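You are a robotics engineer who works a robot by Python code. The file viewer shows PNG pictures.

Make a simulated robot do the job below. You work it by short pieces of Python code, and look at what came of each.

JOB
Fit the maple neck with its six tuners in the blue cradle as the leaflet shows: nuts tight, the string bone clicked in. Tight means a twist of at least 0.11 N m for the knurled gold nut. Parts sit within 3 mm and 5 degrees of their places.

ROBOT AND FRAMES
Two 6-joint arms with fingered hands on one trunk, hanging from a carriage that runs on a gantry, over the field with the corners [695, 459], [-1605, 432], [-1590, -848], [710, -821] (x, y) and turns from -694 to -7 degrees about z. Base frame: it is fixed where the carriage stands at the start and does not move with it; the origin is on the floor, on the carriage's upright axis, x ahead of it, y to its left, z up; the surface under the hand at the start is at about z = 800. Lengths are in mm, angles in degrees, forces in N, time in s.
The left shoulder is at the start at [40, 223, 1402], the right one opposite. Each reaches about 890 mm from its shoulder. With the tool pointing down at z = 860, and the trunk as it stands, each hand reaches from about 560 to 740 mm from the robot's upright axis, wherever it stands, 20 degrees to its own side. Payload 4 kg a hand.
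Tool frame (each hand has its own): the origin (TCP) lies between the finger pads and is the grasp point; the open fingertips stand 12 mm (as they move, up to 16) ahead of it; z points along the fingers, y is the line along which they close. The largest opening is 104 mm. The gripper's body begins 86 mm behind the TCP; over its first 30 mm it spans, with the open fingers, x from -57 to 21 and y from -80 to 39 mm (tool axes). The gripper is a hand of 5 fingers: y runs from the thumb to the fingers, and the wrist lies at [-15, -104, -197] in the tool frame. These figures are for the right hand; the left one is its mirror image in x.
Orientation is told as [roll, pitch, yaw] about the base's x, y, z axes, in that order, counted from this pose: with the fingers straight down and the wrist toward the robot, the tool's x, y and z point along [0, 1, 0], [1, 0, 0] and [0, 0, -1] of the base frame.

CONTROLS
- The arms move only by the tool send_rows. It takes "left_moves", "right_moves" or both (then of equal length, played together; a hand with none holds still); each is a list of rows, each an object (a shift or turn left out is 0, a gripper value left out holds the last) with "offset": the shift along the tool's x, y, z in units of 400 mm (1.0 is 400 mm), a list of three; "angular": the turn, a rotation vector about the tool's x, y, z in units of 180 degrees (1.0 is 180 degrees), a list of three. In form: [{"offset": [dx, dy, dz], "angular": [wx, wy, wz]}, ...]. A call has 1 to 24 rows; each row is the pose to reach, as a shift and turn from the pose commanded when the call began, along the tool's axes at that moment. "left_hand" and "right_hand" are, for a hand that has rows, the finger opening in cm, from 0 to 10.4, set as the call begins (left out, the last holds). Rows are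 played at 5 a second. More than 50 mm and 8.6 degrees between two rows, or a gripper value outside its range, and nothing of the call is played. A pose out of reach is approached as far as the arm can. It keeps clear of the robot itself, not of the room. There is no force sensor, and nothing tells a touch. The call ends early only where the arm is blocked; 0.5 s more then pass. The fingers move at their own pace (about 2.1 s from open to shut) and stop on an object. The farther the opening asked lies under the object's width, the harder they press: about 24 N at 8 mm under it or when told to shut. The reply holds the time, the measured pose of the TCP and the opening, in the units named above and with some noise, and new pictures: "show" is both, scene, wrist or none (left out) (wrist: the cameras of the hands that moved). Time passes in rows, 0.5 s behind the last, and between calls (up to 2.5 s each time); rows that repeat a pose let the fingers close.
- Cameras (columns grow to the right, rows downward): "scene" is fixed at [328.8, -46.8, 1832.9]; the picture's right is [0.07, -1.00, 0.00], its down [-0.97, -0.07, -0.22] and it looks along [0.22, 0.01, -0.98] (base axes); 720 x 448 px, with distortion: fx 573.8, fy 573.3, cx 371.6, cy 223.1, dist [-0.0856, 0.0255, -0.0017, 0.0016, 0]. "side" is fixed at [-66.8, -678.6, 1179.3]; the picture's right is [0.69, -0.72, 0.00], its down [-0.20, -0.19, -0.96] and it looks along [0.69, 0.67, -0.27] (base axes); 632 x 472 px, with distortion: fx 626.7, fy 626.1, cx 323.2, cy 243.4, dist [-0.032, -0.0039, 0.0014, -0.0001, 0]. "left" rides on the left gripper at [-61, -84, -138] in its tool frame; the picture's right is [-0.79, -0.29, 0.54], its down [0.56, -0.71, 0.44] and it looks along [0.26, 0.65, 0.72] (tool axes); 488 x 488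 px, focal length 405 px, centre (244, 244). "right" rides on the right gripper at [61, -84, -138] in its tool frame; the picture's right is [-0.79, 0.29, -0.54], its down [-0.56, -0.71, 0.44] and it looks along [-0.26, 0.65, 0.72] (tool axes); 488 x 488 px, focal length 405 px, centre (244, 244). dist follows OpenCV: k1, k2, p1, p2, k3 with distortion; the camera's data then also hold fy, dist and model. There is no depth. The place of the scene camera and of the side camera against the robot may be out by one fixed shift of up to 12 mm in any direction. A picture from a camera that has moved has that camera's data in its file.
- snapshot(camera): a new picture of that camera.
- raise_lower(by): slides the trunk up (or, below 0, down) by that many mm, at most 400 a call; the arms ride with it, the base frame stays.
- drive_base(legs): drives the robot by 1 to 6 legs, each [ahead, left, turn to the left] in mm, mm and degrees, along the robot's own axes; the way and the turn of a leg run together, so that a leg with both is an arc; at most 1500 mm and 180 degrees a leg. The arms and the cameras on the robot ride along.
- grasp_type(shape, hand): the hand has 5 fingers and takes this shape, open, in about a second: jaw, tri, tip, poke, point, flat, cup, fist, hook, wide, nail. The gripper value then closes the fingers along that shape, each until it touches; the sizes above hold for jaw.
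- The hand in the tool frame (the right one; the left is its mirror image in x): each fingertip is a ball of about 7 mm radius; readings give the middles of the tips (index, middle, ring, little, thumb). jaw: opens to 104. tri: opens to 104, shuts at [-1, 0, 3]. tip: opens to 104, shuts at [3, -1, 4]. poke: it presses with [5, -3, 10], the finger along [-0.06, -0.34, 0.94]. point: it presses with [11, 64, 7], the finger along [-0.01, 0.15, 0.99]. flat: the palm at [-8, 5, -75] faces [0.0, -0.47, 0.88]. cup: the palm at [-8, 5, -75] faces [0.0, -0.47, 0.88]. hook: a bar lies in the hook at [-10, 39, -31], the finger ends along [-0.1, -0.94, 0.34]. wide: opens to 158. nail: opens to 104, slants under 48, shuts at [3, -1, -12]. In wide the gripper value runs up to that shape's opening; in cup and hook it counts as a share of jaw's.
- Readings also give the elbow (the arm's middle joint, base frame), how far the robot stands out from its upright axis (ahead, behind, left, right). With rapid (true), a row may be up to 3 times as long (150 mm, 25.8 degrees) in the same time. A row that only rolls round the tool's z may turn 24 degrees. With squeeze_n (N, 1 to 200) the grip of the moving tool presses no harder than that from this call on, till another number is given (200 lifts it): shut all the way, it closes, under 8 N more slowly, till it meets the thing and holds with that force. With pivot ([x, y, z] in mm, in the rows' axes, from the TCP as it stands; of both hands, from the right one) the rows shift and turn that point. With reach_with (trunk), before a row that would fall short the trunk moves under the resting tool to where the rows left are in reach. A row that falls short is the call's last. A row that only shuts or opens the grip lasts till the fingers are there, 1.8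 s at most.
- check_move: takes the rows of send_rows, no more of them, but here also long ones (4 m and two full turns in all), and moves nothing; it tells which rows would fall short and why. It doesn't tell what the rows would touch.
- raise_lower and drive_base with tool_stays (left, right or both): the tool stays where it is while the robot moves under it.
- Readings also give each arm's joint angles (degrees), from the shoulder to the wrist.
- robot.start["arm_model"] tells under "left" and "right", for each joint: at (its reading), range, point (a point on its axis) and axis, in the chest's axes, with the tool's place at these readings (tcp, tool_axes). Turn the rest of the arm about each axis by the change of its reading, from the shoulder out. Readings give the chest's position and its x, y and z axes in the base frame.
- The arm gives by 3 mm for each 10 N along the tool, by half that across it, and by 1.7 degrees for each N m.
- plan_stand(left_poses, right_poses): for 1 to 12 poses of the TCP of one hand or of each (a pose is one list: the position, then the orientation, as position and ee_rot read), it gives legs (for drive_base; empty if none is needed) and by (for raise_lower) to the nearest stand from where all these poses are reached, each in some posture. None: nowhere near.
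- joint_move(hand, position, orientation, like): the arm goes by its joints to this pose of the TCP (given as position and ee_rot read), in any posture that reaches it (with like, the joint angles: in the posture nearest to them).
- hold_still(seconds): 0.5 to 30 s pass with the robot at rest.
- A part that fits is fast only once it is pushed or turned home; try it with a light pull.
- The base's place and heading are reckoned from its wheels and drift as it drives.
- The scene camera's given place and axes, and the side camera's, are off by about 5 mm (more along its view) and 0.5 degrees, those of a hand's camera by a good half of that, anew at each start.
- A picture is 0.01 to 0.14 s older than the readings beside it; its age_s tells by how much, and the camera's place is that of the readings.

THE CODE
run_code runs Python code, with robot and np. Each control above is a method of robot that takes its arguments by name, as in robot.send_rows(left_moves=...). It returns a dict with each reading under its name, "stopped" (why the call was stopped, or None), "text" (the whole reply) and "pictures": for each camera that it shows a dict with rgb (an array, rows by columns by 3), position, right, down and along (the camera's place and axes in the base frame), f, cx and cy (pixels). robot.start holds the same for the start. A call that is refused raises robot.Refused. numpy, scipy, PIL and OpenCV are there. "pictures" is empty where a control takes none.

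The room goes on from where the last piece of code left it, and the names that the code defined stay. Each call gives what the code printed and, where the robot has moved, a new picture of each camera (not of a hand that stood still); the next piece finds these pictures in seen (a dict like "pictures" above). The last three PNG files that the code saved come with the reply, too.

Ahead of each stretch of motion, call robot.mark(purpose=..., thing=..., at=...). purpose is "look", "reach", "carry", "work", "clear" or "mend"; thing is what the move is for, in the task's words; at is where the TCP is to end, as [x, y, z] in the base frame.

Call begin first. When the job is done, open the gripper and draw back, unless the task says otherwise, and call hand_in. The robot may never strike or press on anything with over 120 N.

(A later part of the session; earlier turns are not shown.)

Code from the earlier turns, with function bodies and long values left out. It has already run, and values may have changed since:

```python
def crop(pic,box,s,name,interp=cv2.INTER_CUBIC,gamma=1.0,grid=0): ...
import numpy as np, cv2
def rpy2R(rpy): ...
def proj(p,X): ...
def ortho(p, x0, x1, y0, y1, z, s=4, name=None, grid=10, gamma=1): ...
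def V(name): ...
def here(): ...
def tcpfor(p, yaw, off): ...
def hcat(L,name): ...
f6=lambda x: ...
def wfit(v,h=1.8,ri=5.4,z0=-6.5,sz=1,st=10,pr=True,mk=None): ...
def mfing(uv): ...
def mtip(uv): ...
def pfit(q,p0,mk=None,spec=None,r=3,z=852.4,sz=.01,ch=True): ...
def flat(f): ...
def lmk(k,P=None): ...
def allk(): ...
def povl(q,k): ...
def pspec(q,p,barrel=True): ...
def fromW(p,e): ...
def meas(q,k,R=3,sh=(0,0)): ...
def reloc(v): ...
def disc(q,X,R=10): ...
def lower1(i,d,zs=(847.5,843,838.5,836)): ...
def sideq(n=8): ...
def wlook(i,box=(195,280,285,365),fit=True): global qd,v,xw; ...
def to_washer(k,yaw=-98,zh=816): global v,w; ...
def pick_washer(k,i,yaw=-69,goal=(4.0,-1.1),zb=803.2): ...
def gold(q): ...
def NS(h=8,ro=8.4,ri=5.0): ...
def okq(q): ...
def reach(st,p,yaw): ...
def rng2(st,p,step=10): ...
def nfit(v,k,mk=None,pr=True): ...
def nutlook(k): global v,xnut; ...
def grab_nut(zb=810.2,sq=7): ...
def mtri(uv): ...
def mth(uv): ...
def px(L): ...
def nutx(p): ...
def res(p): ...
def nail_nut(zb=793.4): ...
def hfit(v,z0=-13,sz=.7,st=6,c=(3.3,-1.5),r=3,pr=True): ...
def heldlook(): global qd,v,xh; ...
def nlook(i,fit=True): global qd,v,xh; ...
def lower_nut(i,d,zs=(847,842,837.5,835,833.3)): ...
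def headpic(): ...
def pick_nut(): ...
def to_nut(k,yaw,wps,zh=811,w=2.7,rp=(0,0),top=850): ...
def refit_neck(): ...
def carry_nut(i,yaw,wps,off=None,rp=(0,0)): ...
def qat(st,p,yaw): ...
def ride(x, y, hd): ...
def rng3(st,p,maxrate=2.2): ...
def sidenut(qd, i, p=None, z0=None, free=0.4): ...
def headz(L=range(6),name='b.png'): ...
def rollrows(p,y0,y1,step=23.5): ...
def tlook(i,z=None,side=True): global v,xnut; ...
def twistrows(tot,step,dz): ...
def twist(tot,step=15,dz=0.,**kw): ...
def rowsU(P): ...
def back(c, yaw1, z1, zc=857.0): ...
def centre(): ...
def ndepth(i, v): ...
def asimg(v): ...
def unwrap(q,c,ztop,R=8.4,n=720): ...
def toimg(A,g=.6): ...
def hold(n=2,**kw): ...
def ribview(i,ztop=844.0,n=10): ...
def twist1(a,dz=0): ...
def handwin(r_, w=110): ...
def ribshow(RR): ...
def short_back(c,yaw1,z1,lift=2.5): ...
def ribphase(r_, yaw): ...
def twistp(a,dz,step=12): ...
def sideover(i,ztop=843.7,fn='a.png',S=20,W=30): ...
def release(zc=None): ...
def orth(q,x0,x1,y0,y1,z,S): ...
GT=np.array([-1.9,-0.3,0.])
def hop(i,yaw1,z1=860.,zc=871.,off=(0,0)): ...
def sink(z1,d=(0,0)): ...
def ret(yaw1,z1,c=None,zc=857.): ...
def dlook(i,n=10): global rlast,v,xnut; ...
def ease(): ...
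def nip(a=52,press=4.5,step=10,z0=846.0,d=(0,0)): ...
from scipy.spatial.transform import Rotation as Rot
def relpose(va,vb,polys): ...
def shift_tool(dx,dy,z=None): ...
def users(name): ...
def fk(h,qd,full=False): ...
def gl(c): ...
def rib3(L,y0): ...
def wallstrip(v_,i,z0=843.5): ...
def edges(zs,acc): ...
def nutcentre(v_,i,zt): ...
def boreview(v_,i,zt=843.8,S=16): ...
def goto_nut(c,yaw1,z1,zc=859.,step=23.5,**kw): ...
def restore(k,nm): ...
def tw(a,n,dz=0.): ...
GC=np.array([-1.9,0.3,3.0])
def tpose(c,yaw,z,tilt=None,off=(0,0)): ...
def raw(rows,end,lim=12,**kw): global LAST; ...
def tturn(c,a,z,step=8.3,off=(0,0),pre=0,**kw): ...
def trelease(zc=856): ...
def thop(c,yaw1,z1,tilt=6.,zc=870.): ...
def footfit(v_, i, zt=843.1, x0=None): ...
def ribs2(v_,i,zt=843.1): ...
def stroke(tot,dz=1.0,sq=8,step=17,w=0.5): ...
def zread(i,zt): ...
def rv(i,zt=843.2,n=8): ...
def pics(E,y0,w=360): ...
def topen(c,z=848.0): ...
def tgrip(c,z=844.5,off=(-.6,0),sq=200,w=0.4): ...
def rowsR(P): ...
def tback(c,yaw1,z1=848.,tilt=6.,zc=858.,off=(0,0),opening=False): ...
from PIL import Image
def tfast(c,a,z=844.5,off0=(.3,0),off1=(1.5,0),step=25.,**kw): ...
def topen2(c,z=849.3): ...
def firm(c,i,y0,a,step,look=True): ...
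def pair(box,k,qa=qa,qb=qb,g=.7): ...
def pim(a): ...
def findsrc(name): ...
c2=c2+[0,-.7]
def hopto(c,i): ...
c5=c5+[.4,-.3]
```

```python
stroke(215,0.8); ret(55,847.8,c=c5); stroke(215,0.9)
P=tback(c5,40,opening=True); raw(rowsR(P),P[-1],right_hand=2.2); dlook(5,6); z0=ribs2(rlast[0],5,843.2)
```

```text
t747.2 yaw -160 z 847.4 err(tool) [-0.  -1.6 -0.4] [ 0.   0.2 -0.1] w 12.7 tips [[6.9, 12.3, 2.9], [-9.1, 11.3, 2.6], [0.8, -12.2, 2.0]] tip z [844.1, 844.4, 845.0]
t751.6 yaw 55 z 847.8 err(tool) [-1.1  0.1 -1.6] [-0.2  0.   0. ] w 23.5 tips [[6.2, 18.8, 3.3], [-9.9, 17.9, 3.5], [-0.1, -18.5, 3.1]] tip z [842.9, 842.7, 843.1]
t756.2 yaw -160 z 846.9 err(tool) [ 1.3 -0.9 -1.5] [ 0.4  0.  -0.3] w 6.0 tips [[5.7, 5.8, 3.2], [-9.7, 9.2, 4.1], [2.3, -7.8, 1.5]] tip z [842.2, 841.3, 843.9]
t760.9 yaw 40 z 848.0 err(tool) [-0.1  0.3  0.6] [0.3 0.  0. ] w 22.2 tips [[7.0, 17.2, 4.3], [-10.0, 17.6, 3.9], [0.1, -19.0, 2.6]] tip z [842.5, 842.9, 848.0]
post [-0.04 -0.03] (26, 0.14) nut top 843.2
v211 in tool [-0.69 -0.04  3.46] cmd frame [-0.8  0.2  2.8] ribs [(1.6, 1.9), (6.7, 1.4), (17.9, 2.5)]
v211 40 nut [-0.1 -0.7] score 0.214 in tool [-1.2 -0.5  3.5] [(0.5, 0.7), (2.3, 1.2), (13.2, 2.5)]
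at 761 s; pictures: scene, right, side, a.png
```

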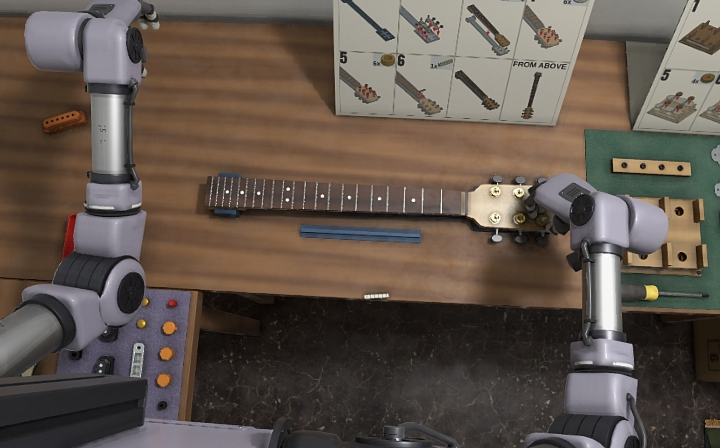

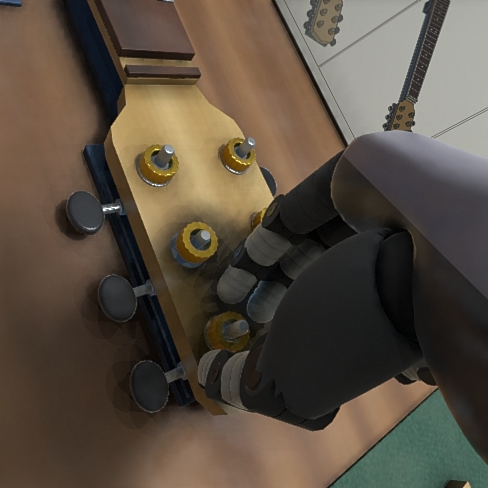

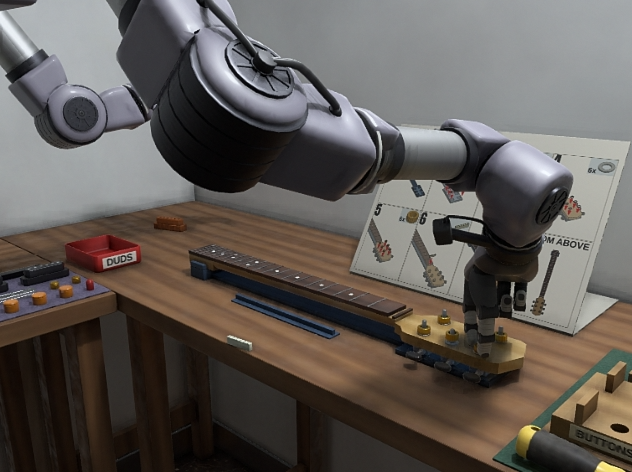

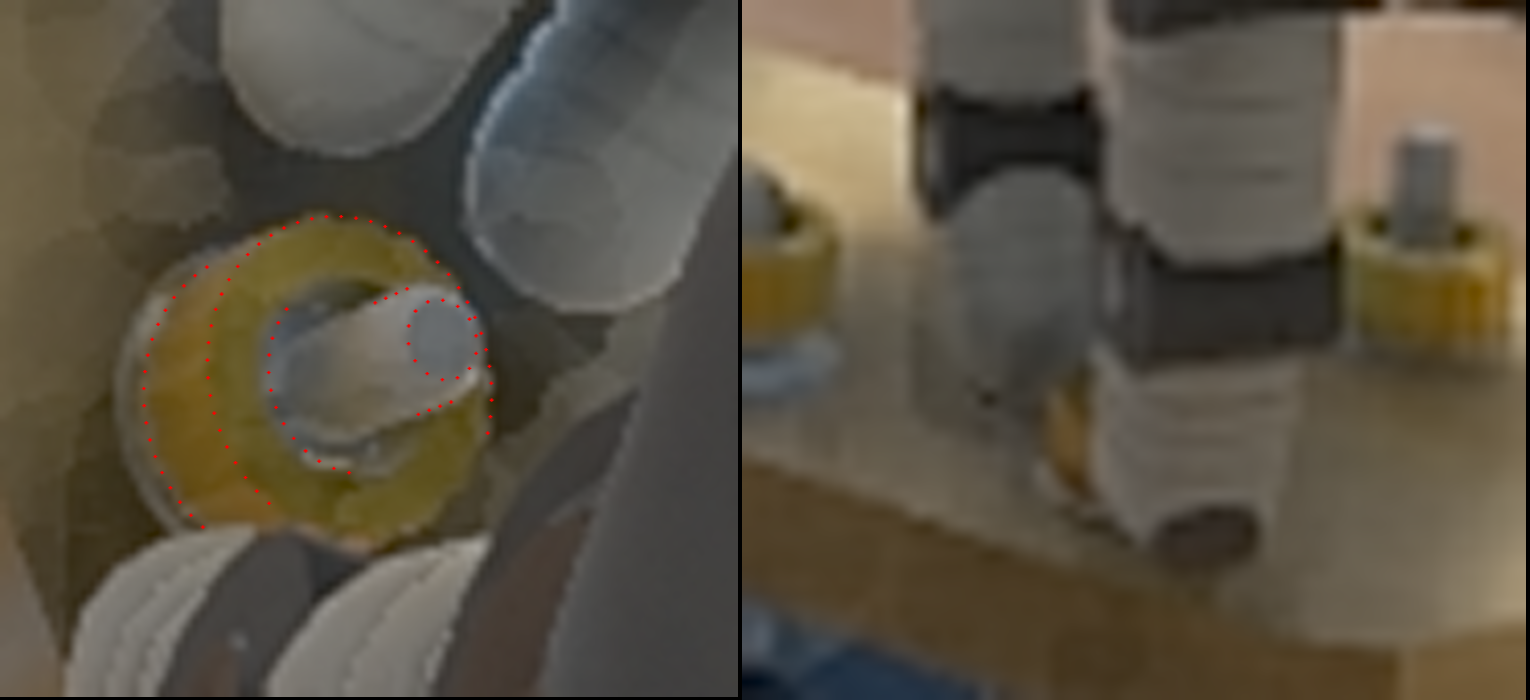

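```python
c5=c5+[-.4,.5]
tgrip(c5,off=(0.3,0)); tfast(c5,90,step=18); topen2(c5); dlook(5,6); z1=ribs2(rlast[0],5,843.1)
```

```text
t763.0 yaw 40 z 844.5 err(tool) [-0.2  0.4  3.8] [0.3 0.3 0.1] w 6.1 tips [[5.7, 7.8, 4.1], [-10.3, 9.6, 4.4], [-0.5, -7.1, 1.2]] tip z [843.3, 842.8, 847.7]
t764.6 yaw -50 z 844.5 err(tool) [1.7 0.  3.8] [ 0.2 -0.2  0.4] w 6.0 tips [[6.6, 7.0, 2.6], [-10.3, 8.8, 3.8], [-2.0, -6.9, 0.8]] tip z [845.0, 843.6, 848.2]
t765.9 yaw -50 z 849.3 err(tool) [ 0.5  1.2 -0.8] [-0.1  0.   0. ] w 24.9 tips [[7.2, 20.0, 4.5], [-9.3, 18.5, 3.6], [0.7, -22.0, 2.7]] tip z [841.8, 842.9, 848.0]
post [ 0.15 -0.79] (22, 0.17) nut top 843.2
v212 in tool [-1.95  0.39  3.42] cmd frame [-1.4  1.6  4.2] ribs [(12.0, 3.3), (19.5, 1.0), (8.2, 3.0)]
v212 -50 nut [ 0.1 -0.8] score 0.197 in tool [-2.   0.4  3.5] [(11.7, 3.3), (19.2, 1.0), (7.8, 3.0)]
at 766 s; pictures: scene, right, side, a.png
```

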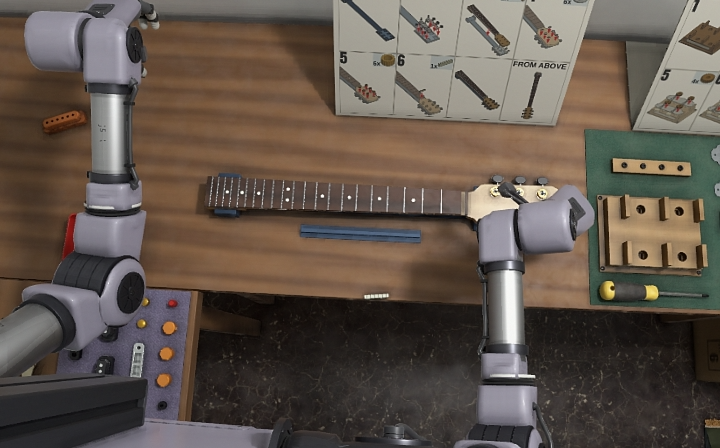

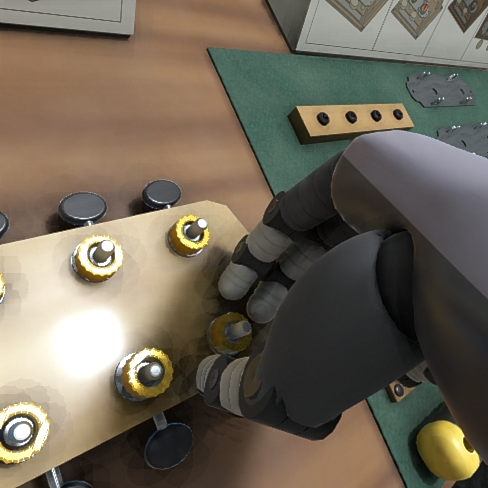

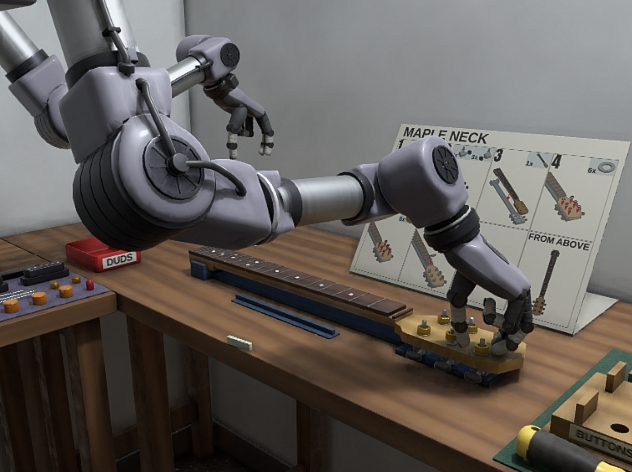

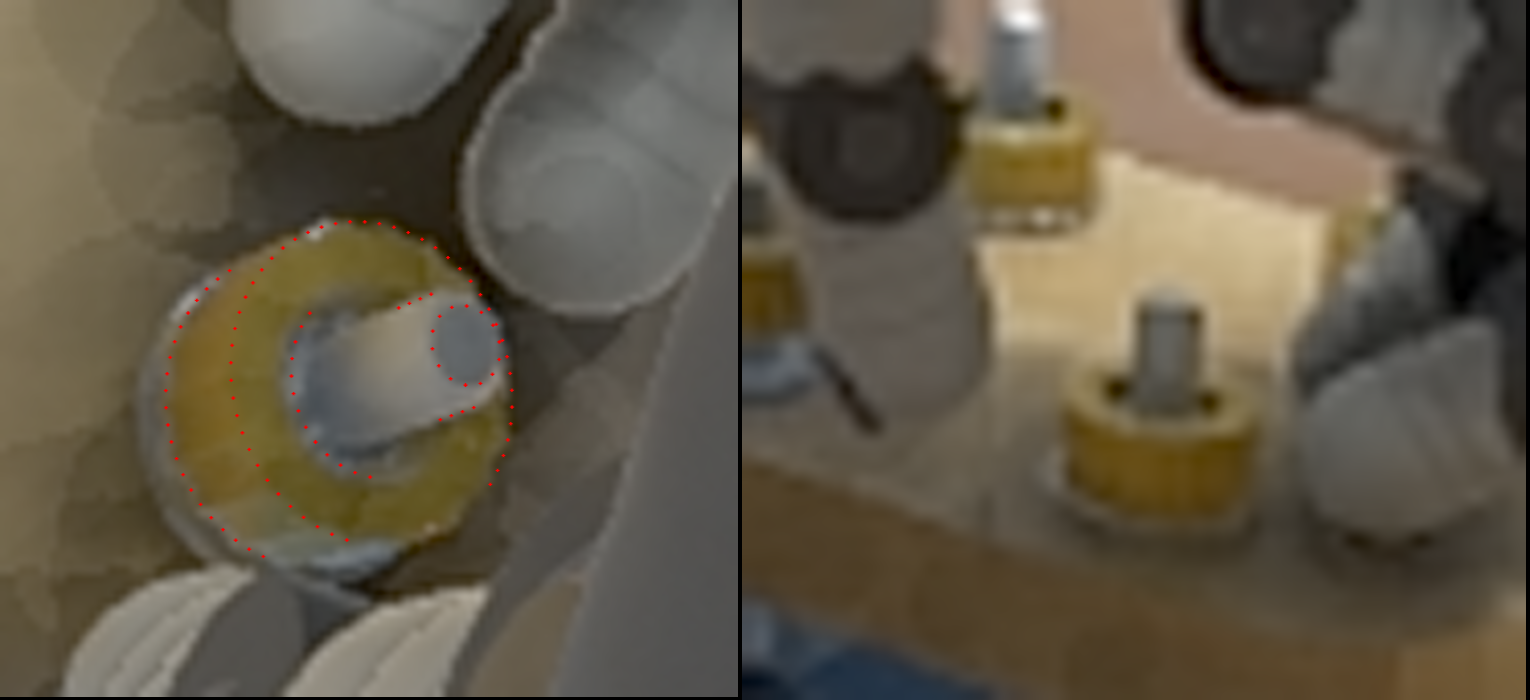

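```python
z2=firm(c5,5,20,70,17.5)
```

```text
t767.8 yaw 20 z 848.0 err(tool) [-0.5  0.9 -0.1] [-0.2  0.   0.1] w 22.2 tips [[7.0, 18.2, 4.2], [-9.3, 18.5, 3.6], [1.1, -19.1, 2.8]] tip z [841.7, 842.3, 847.0]
t769.9 yaw 20 z 844.5 err(tool) [-1.2  1.2  3.3] [-0.3  0.2  0.1] w 5.2 tips [[6.1, 7.0, 3.5], [-9.9, 5.7, 2.8], [1.1, -6.0, 1.6]] tip z [843.5, 844.3, 846.7]
t771.2 yaw -50 z 844.5 err(tool) [ 1.7 -0.1  3.4] [ 0.2 -0.2  0.1] w 6.1 tips [[5.3, 6.6, 1.8], [-9.8, 8.9, 3.7], [0.6, -6.6, 0.6]] tip z [845.4, 843.3, 848.0]
t772.7 yaw -50 z 849.3 err(tool) [ 0.3 -0.5 -1.3] [ 0.2 -0.1  0.1] w 21.2 tips [[6.5, 16.4, 3.6], [-9.6, 17.9, 3.6], [-0.1, -20.1, 2.9]] tip z [842.8, 842.6, 847.3]
post [ 0.21 -0.62] (24, 0.13) nut top 843.4
v213 in tool [-2.62  0.65  3.31] cmd frame [-2.3  0.1  4.6] ribs [(7.6, 1.5), (15.0, 0.8), (3.0, 3.0)]
v213 -50 nut [ 0.1 -0.8] score 0.189 in tool [-2.8  0.7  3.5] [(7.6, 1.4), (14.6, 0.8), (2.3, 2.9)]
at 773 s; pictures: scene, right, side, a.png
```

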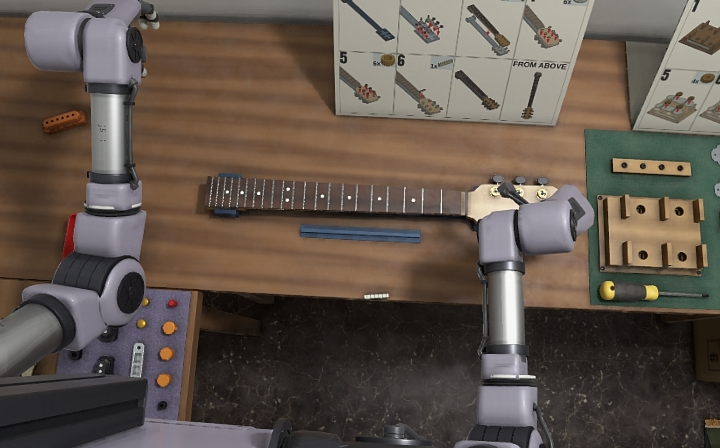

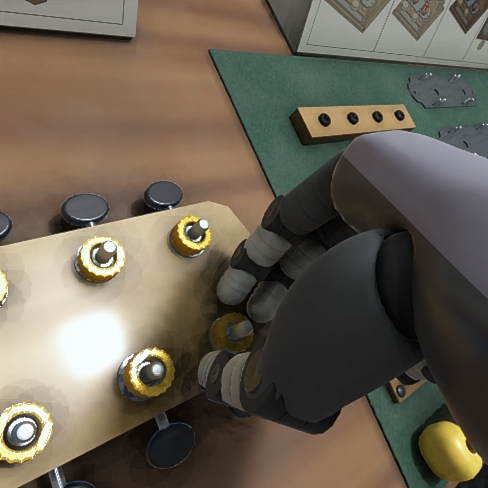

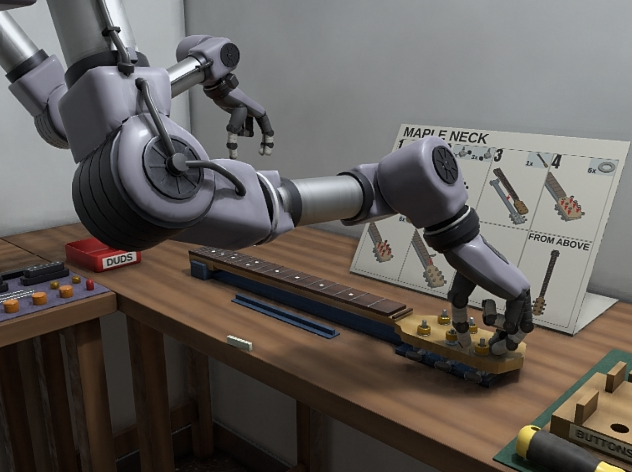

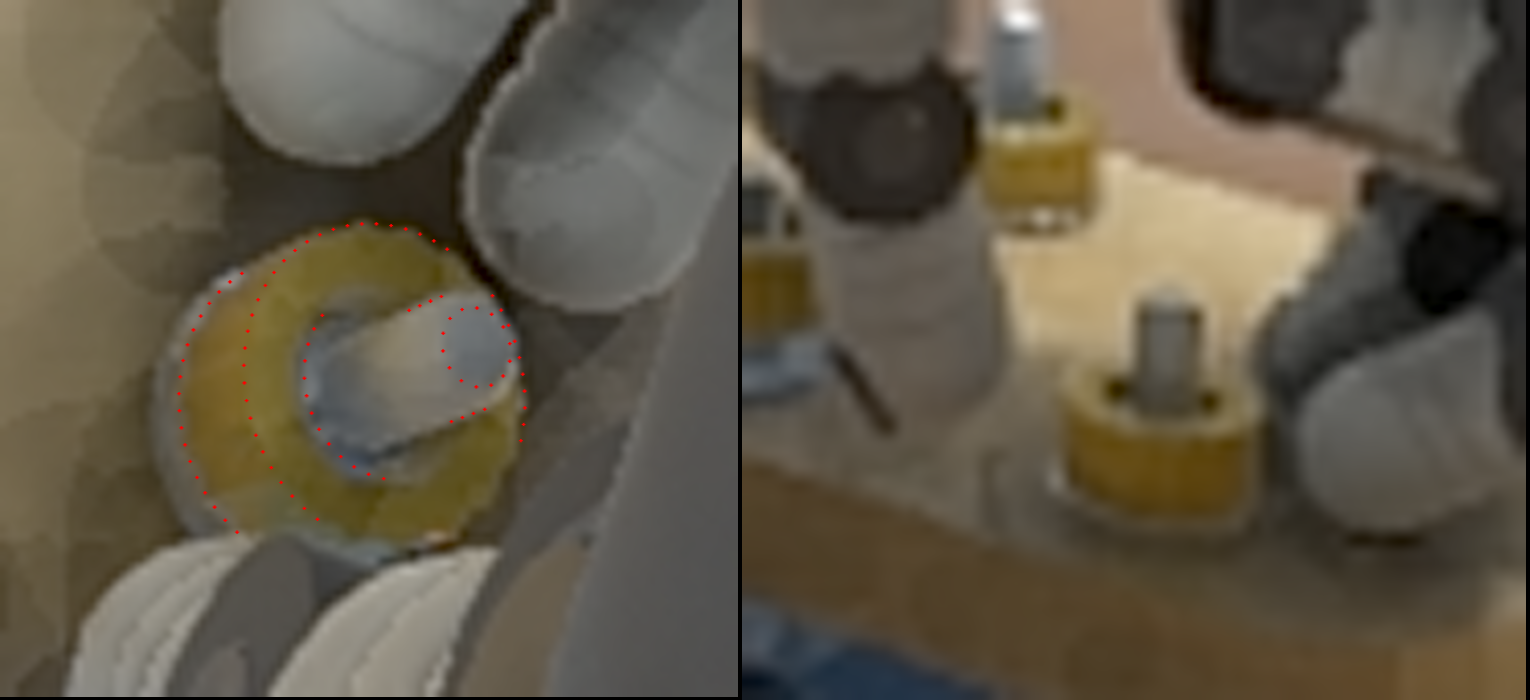

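```python
z3=firm(c5,5,0,50,25)
```

```text
t774.5 yaw 0 z 848.0 err(tool) [-1.1  2.5 -0.2] [-0.1  0.   0.1] w 21.3 tips [[6.7, 18.2, 4.2], [-9.6, 17.9, 3.6], [-0.6, -19.6, 3.0]] tip z [841.4, 842.0, 846.6]
t776.7 yaw 0 z 844.5 err(tool) [-1.4  0.6  3.6] [-0.4  0.3  0.1] w 5.9 tips [[6.3, 6.9, 2.7], [-10.3, 9.2, 3.4], [0.0, -6.4, 2.4]] tip z [844.6, 843.7, 846.3]
t777.6 yaw -50 z 844.5 err(tool) [0.9 1.6 2.3] [ 0.1 -0.2  0.4] w 6.9 tips [[6.3, 6.9, 2.7], [-9.6, 7.3, 2.1], [-0.6, -6.5, 1.0]] tip z [843.2, 843.7, 846.3]
t778.7 yaw -50 z 849.3 err(tool) [ 0.7  0.3 -1.1] [ 0.   0.  -0.1] w 22.8 tips [[6.9, 18.1, 3.5], [-10.0, 17.6, 4.2], [-0.4, -19.4, 2.7]] tip z [842.8, 842.2, 847.5]
post [ 0.1 -0.8] (23, 0.19) nut top 843.2
v214 in tool [-1.87  0.55  3.35] cmd frame [-1.2  0.8  4.4] ribs [(18.4, 2.2), (7.0, 0.8), (15.3, 2.8)]
v214 -50 nut [ 0. -1.] score 0.193 in tool [-2.1  0.6  3.3] [(19.5, 2.2), (6.3, 0.8), (15.0, 2.6)]
at 779 s; pictures: scene, side, a.png
```

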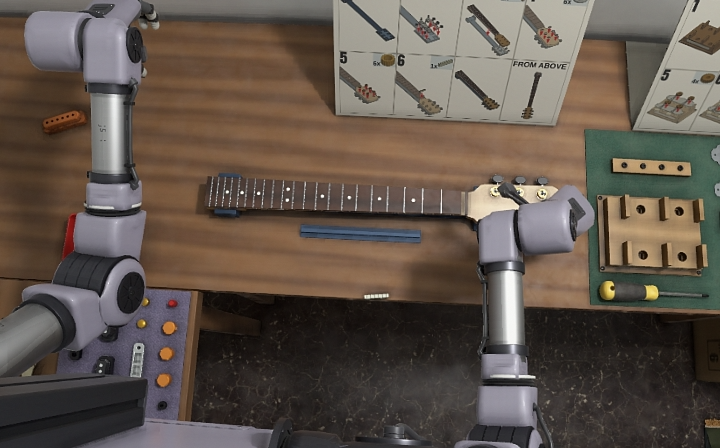

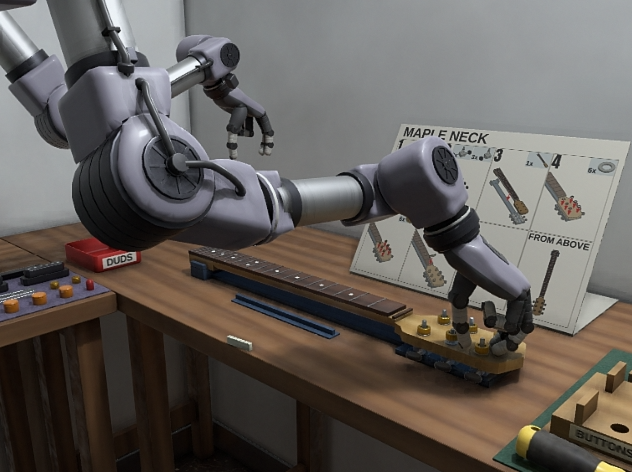

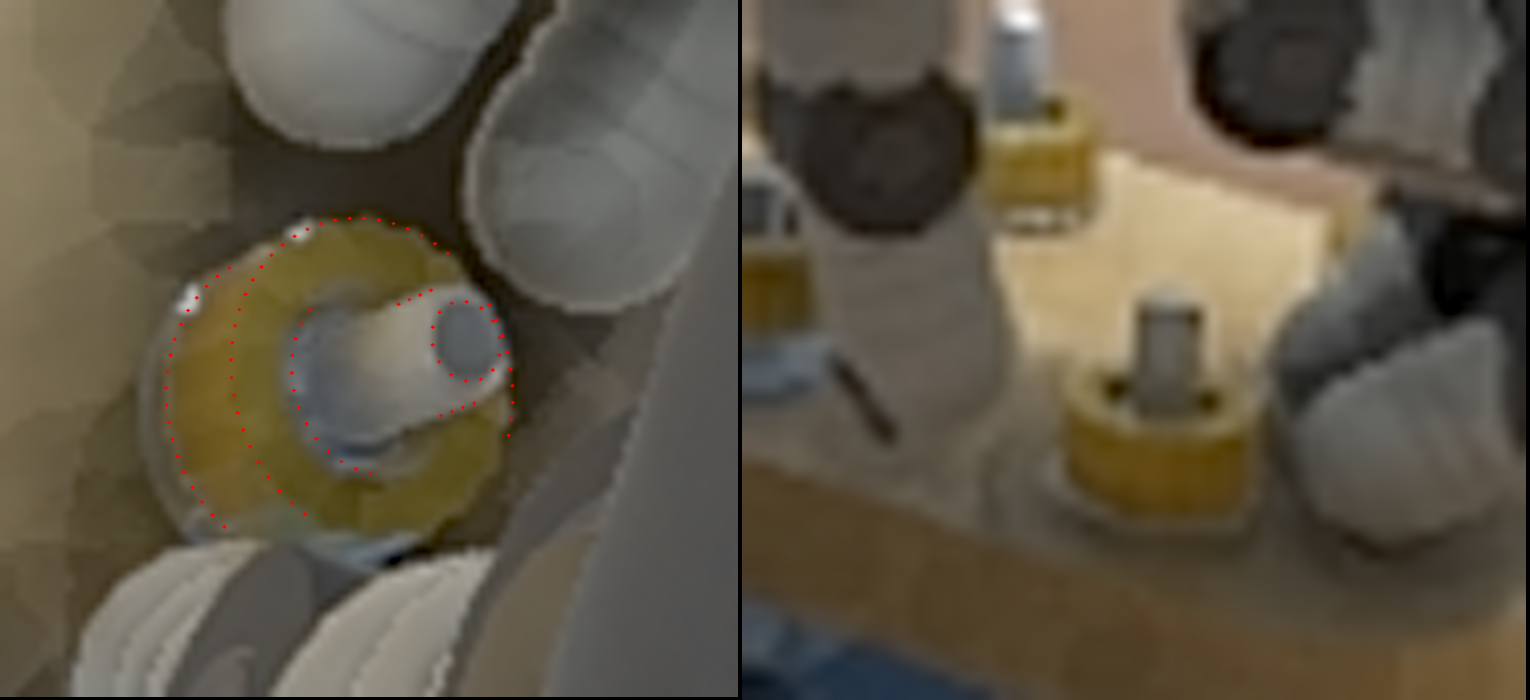

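```python
qs0=sideq(12)
z4=firm(c5,5,0,50,25)
qs1=sideq(12); u=proj(qs1,lmk('q5')-[0,0,10])[0].astype(int)
hcat([crop(q,(u[0]-16,u[1]-16,u[0]+16,u[1]+14),22,None,gamma=.7) for q in (qs0,qs1)],'b.png')
```

```text
t780.4 yaw 0 z 848.0 err(tool) [ 0.3  0.9 -0.5] [0.1 0.2 0.1] w 22.5 tips [[6.9, 18.1, 3.5], [-10.0, 17.6, 4.2], [0.0, -19.0, 3.0]] tip z [842.0, 841.4, 846.4]
t782.4 yaw 0 z 844.5 err(tool) [-0.5 -0.4  3.7] [-0.1  0.4 -0.1] w 5.7 tips [[6.5, 8.3, 2.5], [-10.4, 7.0, 2.4], [0.2, -4.1, 0.9]] tip z [844.8, 845.1, 847.7]
t783.3 yaw -50 z 844.5 err(tool) [0.3 1.4 4.6] [0.  0.  0.3] w 5.4 tips [[5.9, 8.8, 3.3], [-9.5, 8.7, 3.4], [-0.1, -7.7, 2.2]] tip z [844.7, 844.6, 847.5]
t784.6 yaw -50 z 849.3 err(tool) [ 1.  -0.3 -0.1] [-0.1  0.   0.2] w 24.1 tips [[6.9, 18.0, 3.6], [-10.3, 17.7, 4.2], [0.2, -22.9, 3.1]] tip z [843.7, 843.2, 848.5]
post [ 0.12 -0.61] (25, 0.15) nut top 843.4
v215 in tool [-2.43  0.09  3.45] cmd frame [-1.5 -0.3  3.6] ribs [(6.3, 2.1), (9.9, 1.0), (1.9, 2.9)]
v215 -50 nut [ 0.  -1.1] score 0.182 in tool [-2.8  0.4  3.6] [(8.5, 1.8), (10.6, 1.0), (2.0, 2.8)]
at 785 s; pictures: scene, side, a.png, b.png
```

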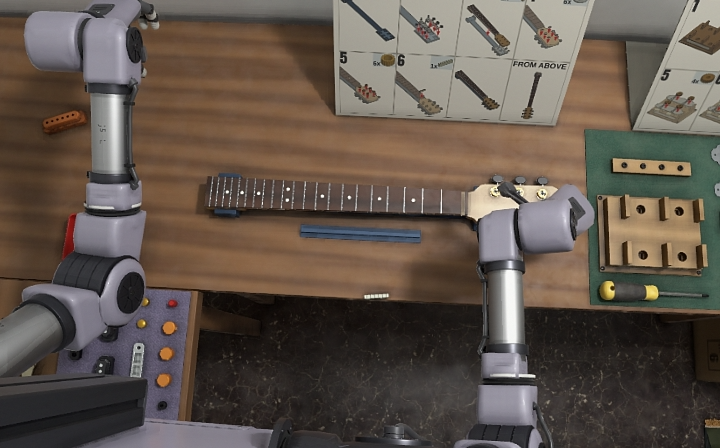

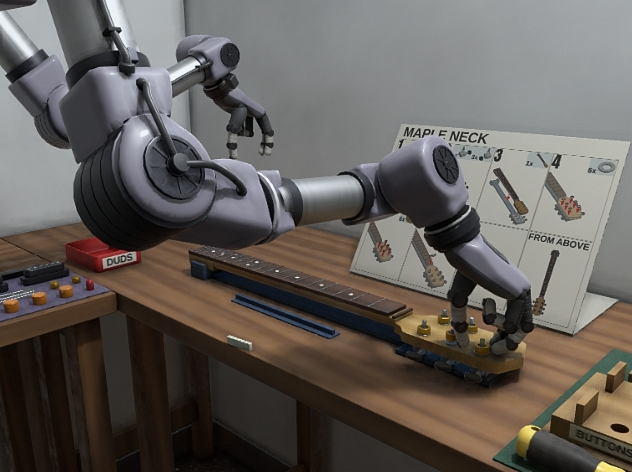

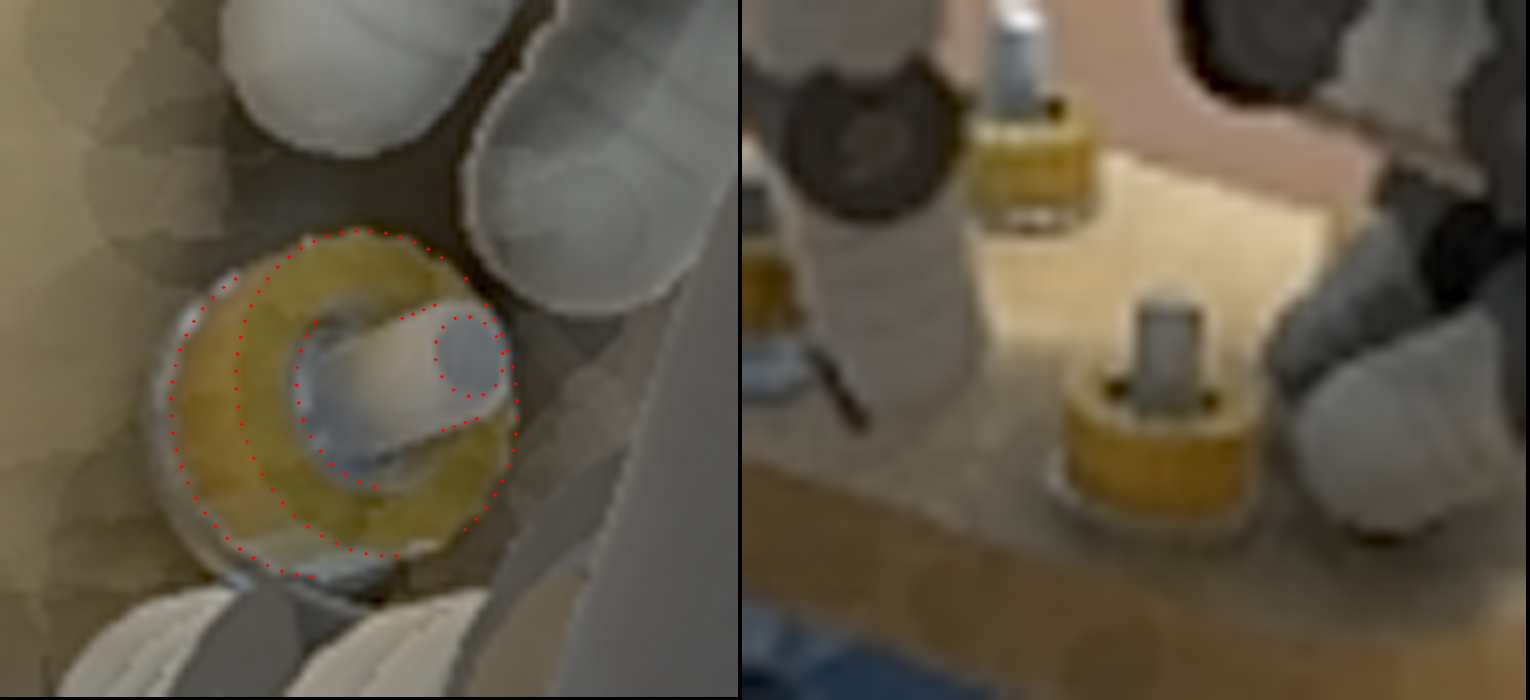

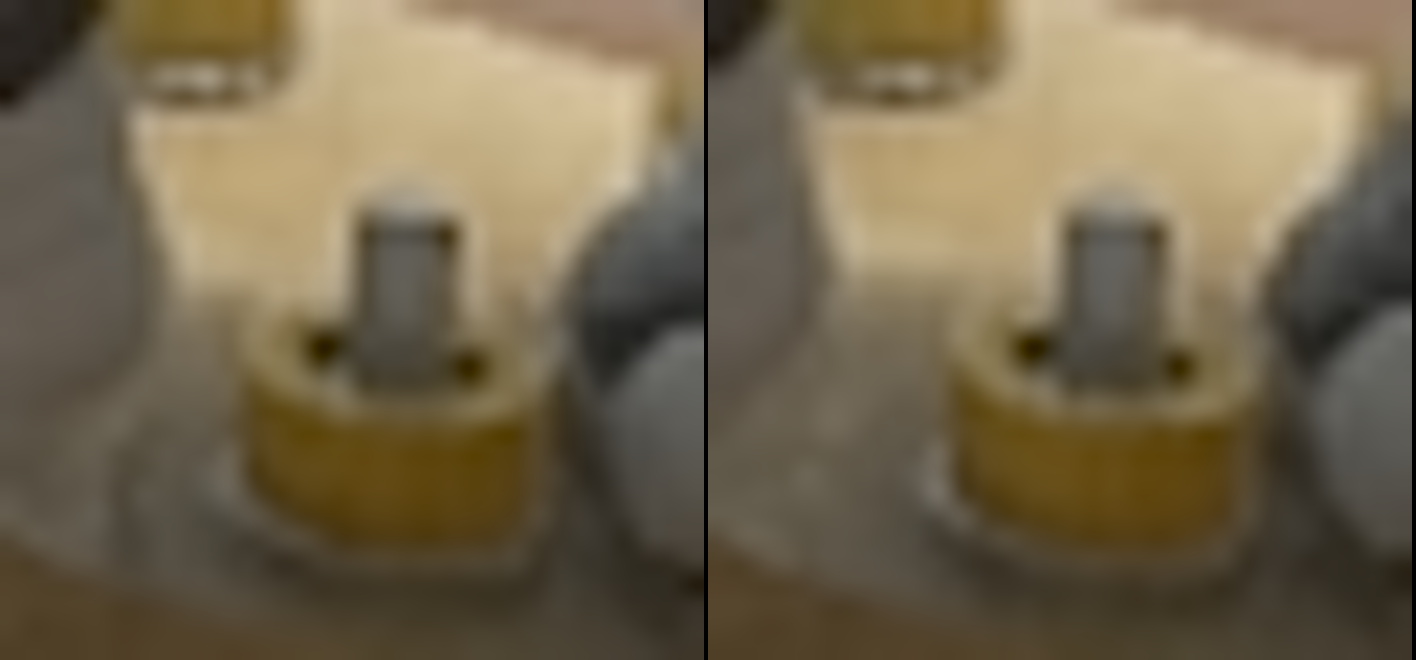

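```python
z5=firm(c5,5,40,90,22.5)
```

```text
t786.6 yaw 40 z 848.0 err(tool) [-1.6  0.3  0.5] [0.1 0.  0. ] w 23.0 tips [[6.9, 18.0, 3.6], [-10.3, 17.7, 4.2], [0.1, -18.3, 3.1]] tip z [843.0, 842.5, 847.3]
t788.7 yaw 40 z 844.5 err(tool) [-1.3 -0.1  3.5] [0. 0. 0.] w 4.3 tips [[6.3, 6.7, 3.1], [-9.9, 4.0, 1.3], [1.6, -4.9, 1.7]] tip z [844.2, 846.3, 846.8]
t790.0 yaw -50 z 844.5 err(tool) [-0.   2.3  3.6] [-0.1  0.2  0. ] w 6.4 tips [[5.6, 8.0, 3.4], [-9.5, 7.0, 2.7], [-3.4, -7.2, 0.5]] tip z [843.6, 844.4, 848.1]
t791.3 yaw -50 z 849.3 err(tool) [-0.3  0.7 -1.1] [-0.1  0.2 -0.2] w 22.7 tips [[7.3, 17.9, 4.1], [-10.4, 19.9, 4.0], [0.1, -21.8, 3.1]] tip z [842.2, 842.0, 847.3]
post [ 0.23 -0.57] (19, 0.2) nut top 843.2
v216 in tool [-2.59  0.39  3.4 ] cmd frame [-2.9  1.   4.5] ribs [(3.7, 2.4), (12.9, 1.1), (0.9, 3.0)]
v216 -50 nut [ 0.2 -0.8] score 0.19 in tool [-2.8  0.5  3.4] [(4.9, 2.4), (13.2, 1.2), (1.0, 2.9)]
at 791 s; pictures: scene, side, a.png
```

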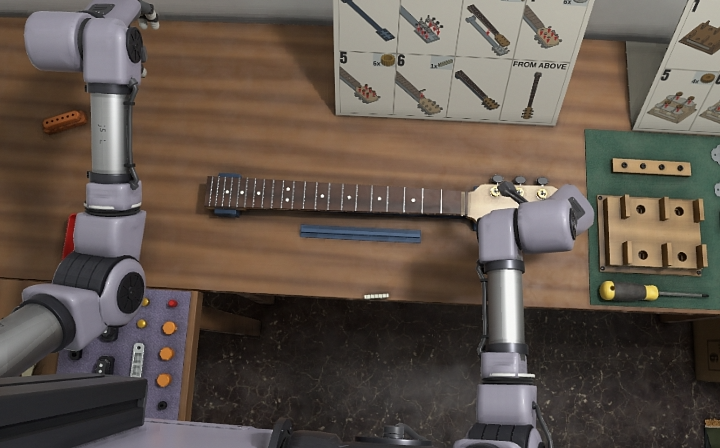

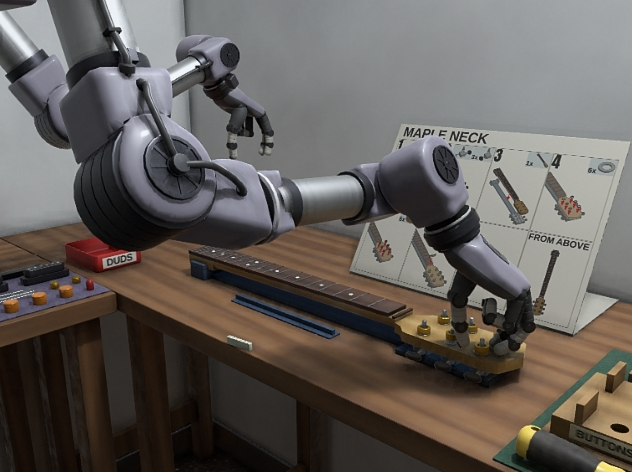

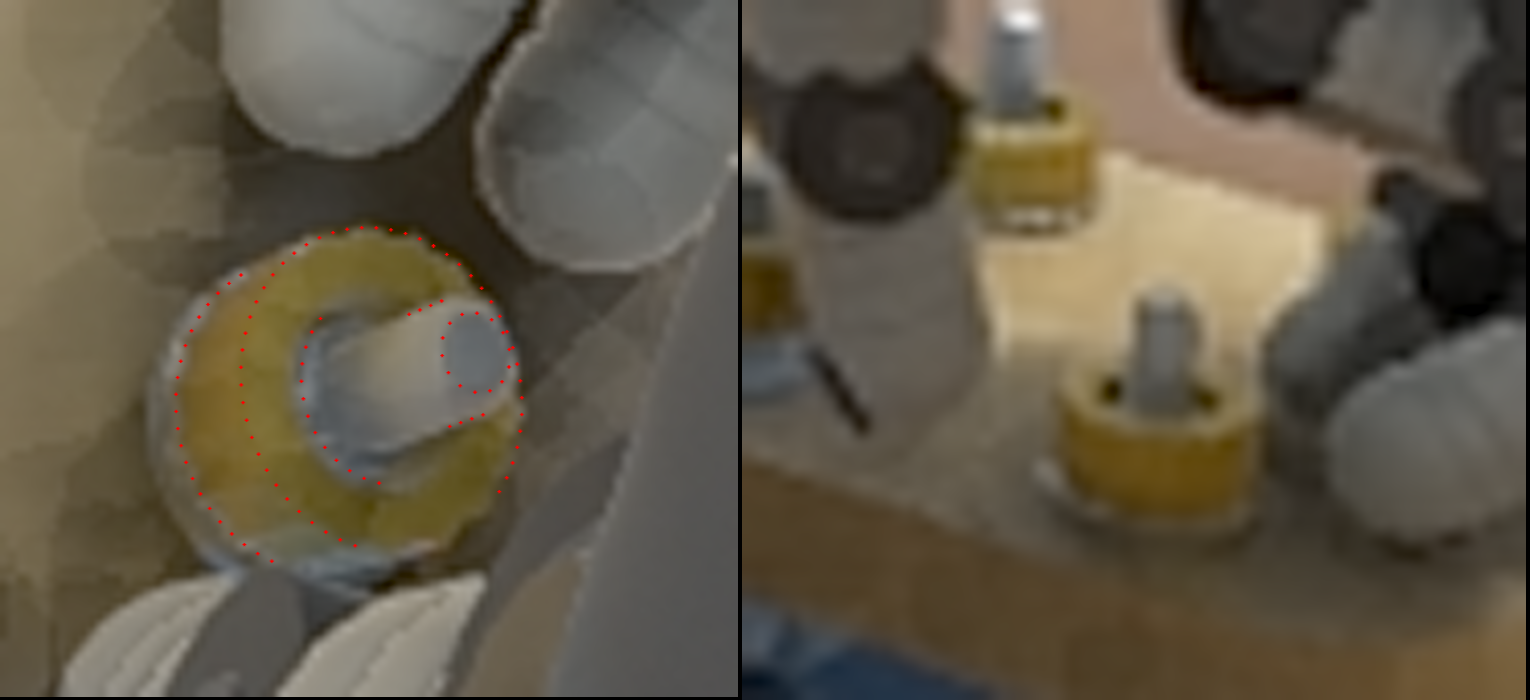

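```python
ims=[]
for x in (z1,z2,z3,z4,z5):
    q=V(x[0]); c=x[1]
    a=np.asarray(pim(ortho(q,c[0]-10,c[0]+10,c[1]-10,c[1]+10,843.2,16,None,gamma=1.,grid=100))).astype(float)
    ims.append(a)
def st(a):
    g=a[...,0]+a[...,1]; from scipy.ndimage import gaussian_filter
    m=np.median(g[100:220,30:70]); return np.clip(128+(g-m)*5,0,255)
top=np.hstack([np.clip((a/255)**.6*330,0,255) for a in ims]); bot=np.hstack([np.dstack([st(a)]*3) for a in ims])
Image.fromarray(np.vstack([top,bot]).astype(np.uint8)).save('a.png')
print(robot.start['arm_model']['right'].keys() if isinstance(robot.start['arm_model']['right'],dict) else robot.start['arm_model']['right'])
print(robot.start['arm_model']['right'])
```

```text
dict_keys(['at', 'range', 'point', 'axis', 'slides', 'tcp', 'tool_axes'])
{'at': [-50.36, 139.77, 0.0, 127.32, 2.94, -35.33, 137.41], 'range': [[-66.0, 170.0], [-23.0, 147.0], [0.0, 0.0], [2.0, 144.0], [-164.0, 164.0], [-115.0, 115.0], [-172.0, 172.0]], 'point': [[40.0, -152.3, 0.0], [40.0, -223.0, 0.0], [100.7, -289.7, 50.3], [261.6, -445.2, 144.3], [302.4, -422.1, 52.2], [367.9, -293.8, -113.0], [401.0, -293.8, -156.9]], 'axis': [[0.0, -1.0, 0.0], [-0.6379, 0.0, 0.7701], [0.0, 0.0, 0.0], [0.4973, 0.7635, 0.412], [0.151, 0.3915, -0.9077], [0.5405, 0.7361, 0.4074], [0.6018, 0.0001, -0.7987]], 'slides': [False, False, False, False, False, False, False], 'tcp': [472.4, -278.8, -310.2], 'tool_axes': [[-0.0001, 1.0, 0.0001], [1.0, 0.0001, 0.0], [0.0, 0.0001, -1.0]]}
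at 791 s; pictures: a.png
```

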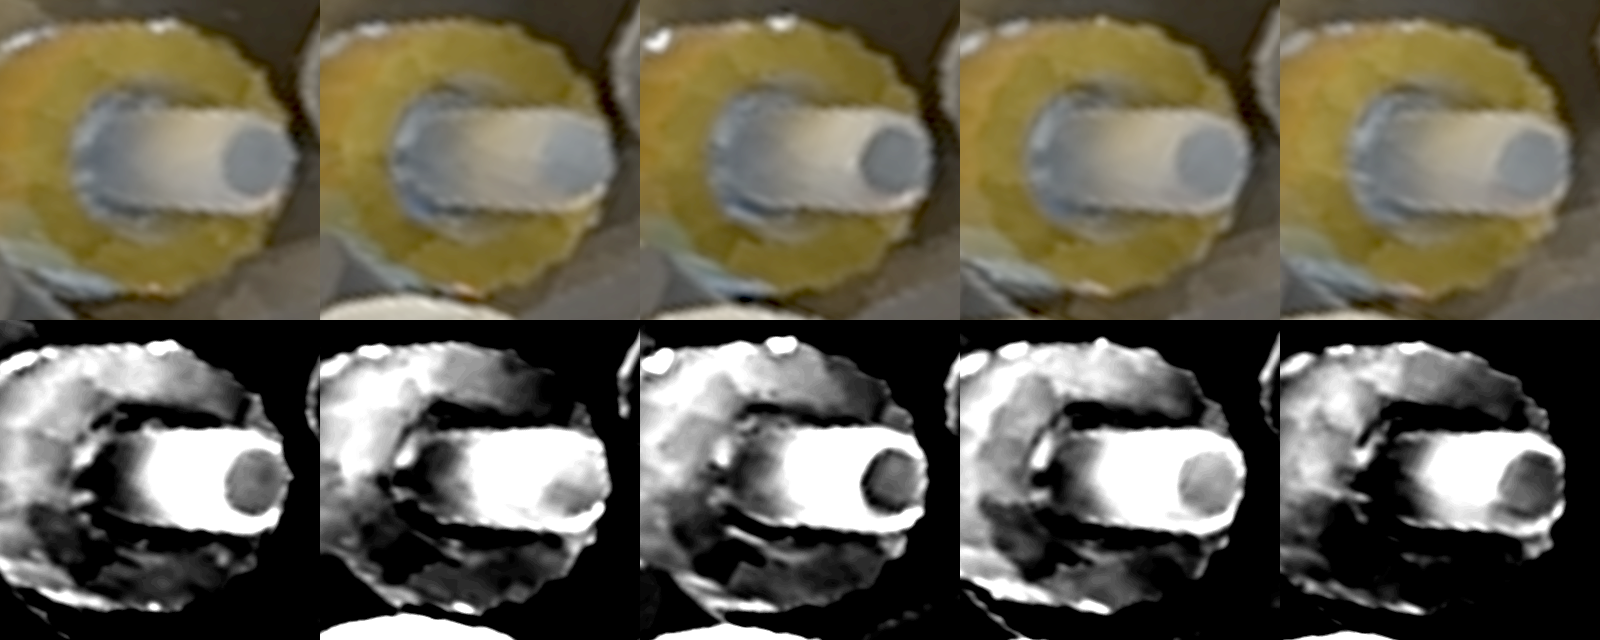

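```python
def flick(c,a=50,n=1):
    g=here(); R=rpy2R(g[3:]); piv=np.array([GC[0]+.3,GC[1],0.]); rows=[{'offset':[0,0,0],'angular':[0,0,float(a*k/n/180)]} for k in range(1,n+1)]
    R1=R@Rot.from_rotvec([0,0,np.radians(a)]).as_matrix(); p1=g[:3]+R@piv-R1@piv
    from scipy.optimize import least_squares
    s=least_squares(lambda e:(rpy2R(e)-R1).ravel(),[0,3,g[5]-a]); end=np.r_[p1,s.x]
    return raw(rows,end,pivot=[float(x_) for x_ in piv],rapid=True)
P=tback(c5,0); raw(rowsR(P),P[-1]); tgrip(c5,off=(0.3,0))
try: flick(c5,50,1)
except robot.Refused as e:
    print('refused',e); tfast(c5,50,step=25)
topen2(c5); print(here()); dlook(5,6); z6=ribs2(rlast[0],5,843.2)
```

```text
t793.4 yaw 0 z 848.0 err(tool) [-1.8  1.   0. ] [0.2 0.1 0.1] w 22.5 tips [[7.3, 17.9, 4.1], [-9.9, 18.4, 3.1], [0.3, -18.8, 3.0]] tip z [842.0, 842.9, 846.9]
t795.6 yaw 0 z 844.5 err(tool) [-1.3  0.5  3. ] [-0.1  0.2  0.1] w 6.0 tips [[5.5, 6.9, 3.8], [-9.5, 3.7, 1.1], [1.3, -6.5, 1.5]] tip z [842.9, 845.9, 846.6]
refused row 1 steps farther than a row can; nothing moved
t796.5 yaw -50 z 844.5 err(tool) [0.6 1.1 2.2] [ 0.1 -0.1  0. ] w 5.5 tips [[5.5, 6.9, 3.8], [-9.6, 7.1, 2.8], [0.0, -7.1, 1.1]] tip z [842.1, 843.1, 846.2]
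t797.8 yaw -50 z 849.3 err(tool) [0.1 1.5 0.2] [ 0.  -0.1  0. ] w 26.3 tips [[7.1, 17.8, 3.9], [-9.6, 20.1, 3.0], [0.5, -22.6, 3.5]] tip z [843.6, 844.2, 848.2]
[ 573.77 -333.39  849.3     0.      6.    -50.  ]
post [ 0.12 -0.59] (24, 0.17) nut top 843.3
v217 in tool [-2.93 -0.49  3.96] cmd frame [-2.9  1.   3.8] ribs [(5.6, 2.2), (13.6, 0.8), (1.8, 2.7)]
v217 -50 nut [ 0.1 -0.9] score 0.189 in tool [-3.1 -0.2  4. ] [(7.1, 2.2), (13.2, 0.8), (2.0, 2.3)]
at 798 s; pictures: scene, right, side, a.png
```

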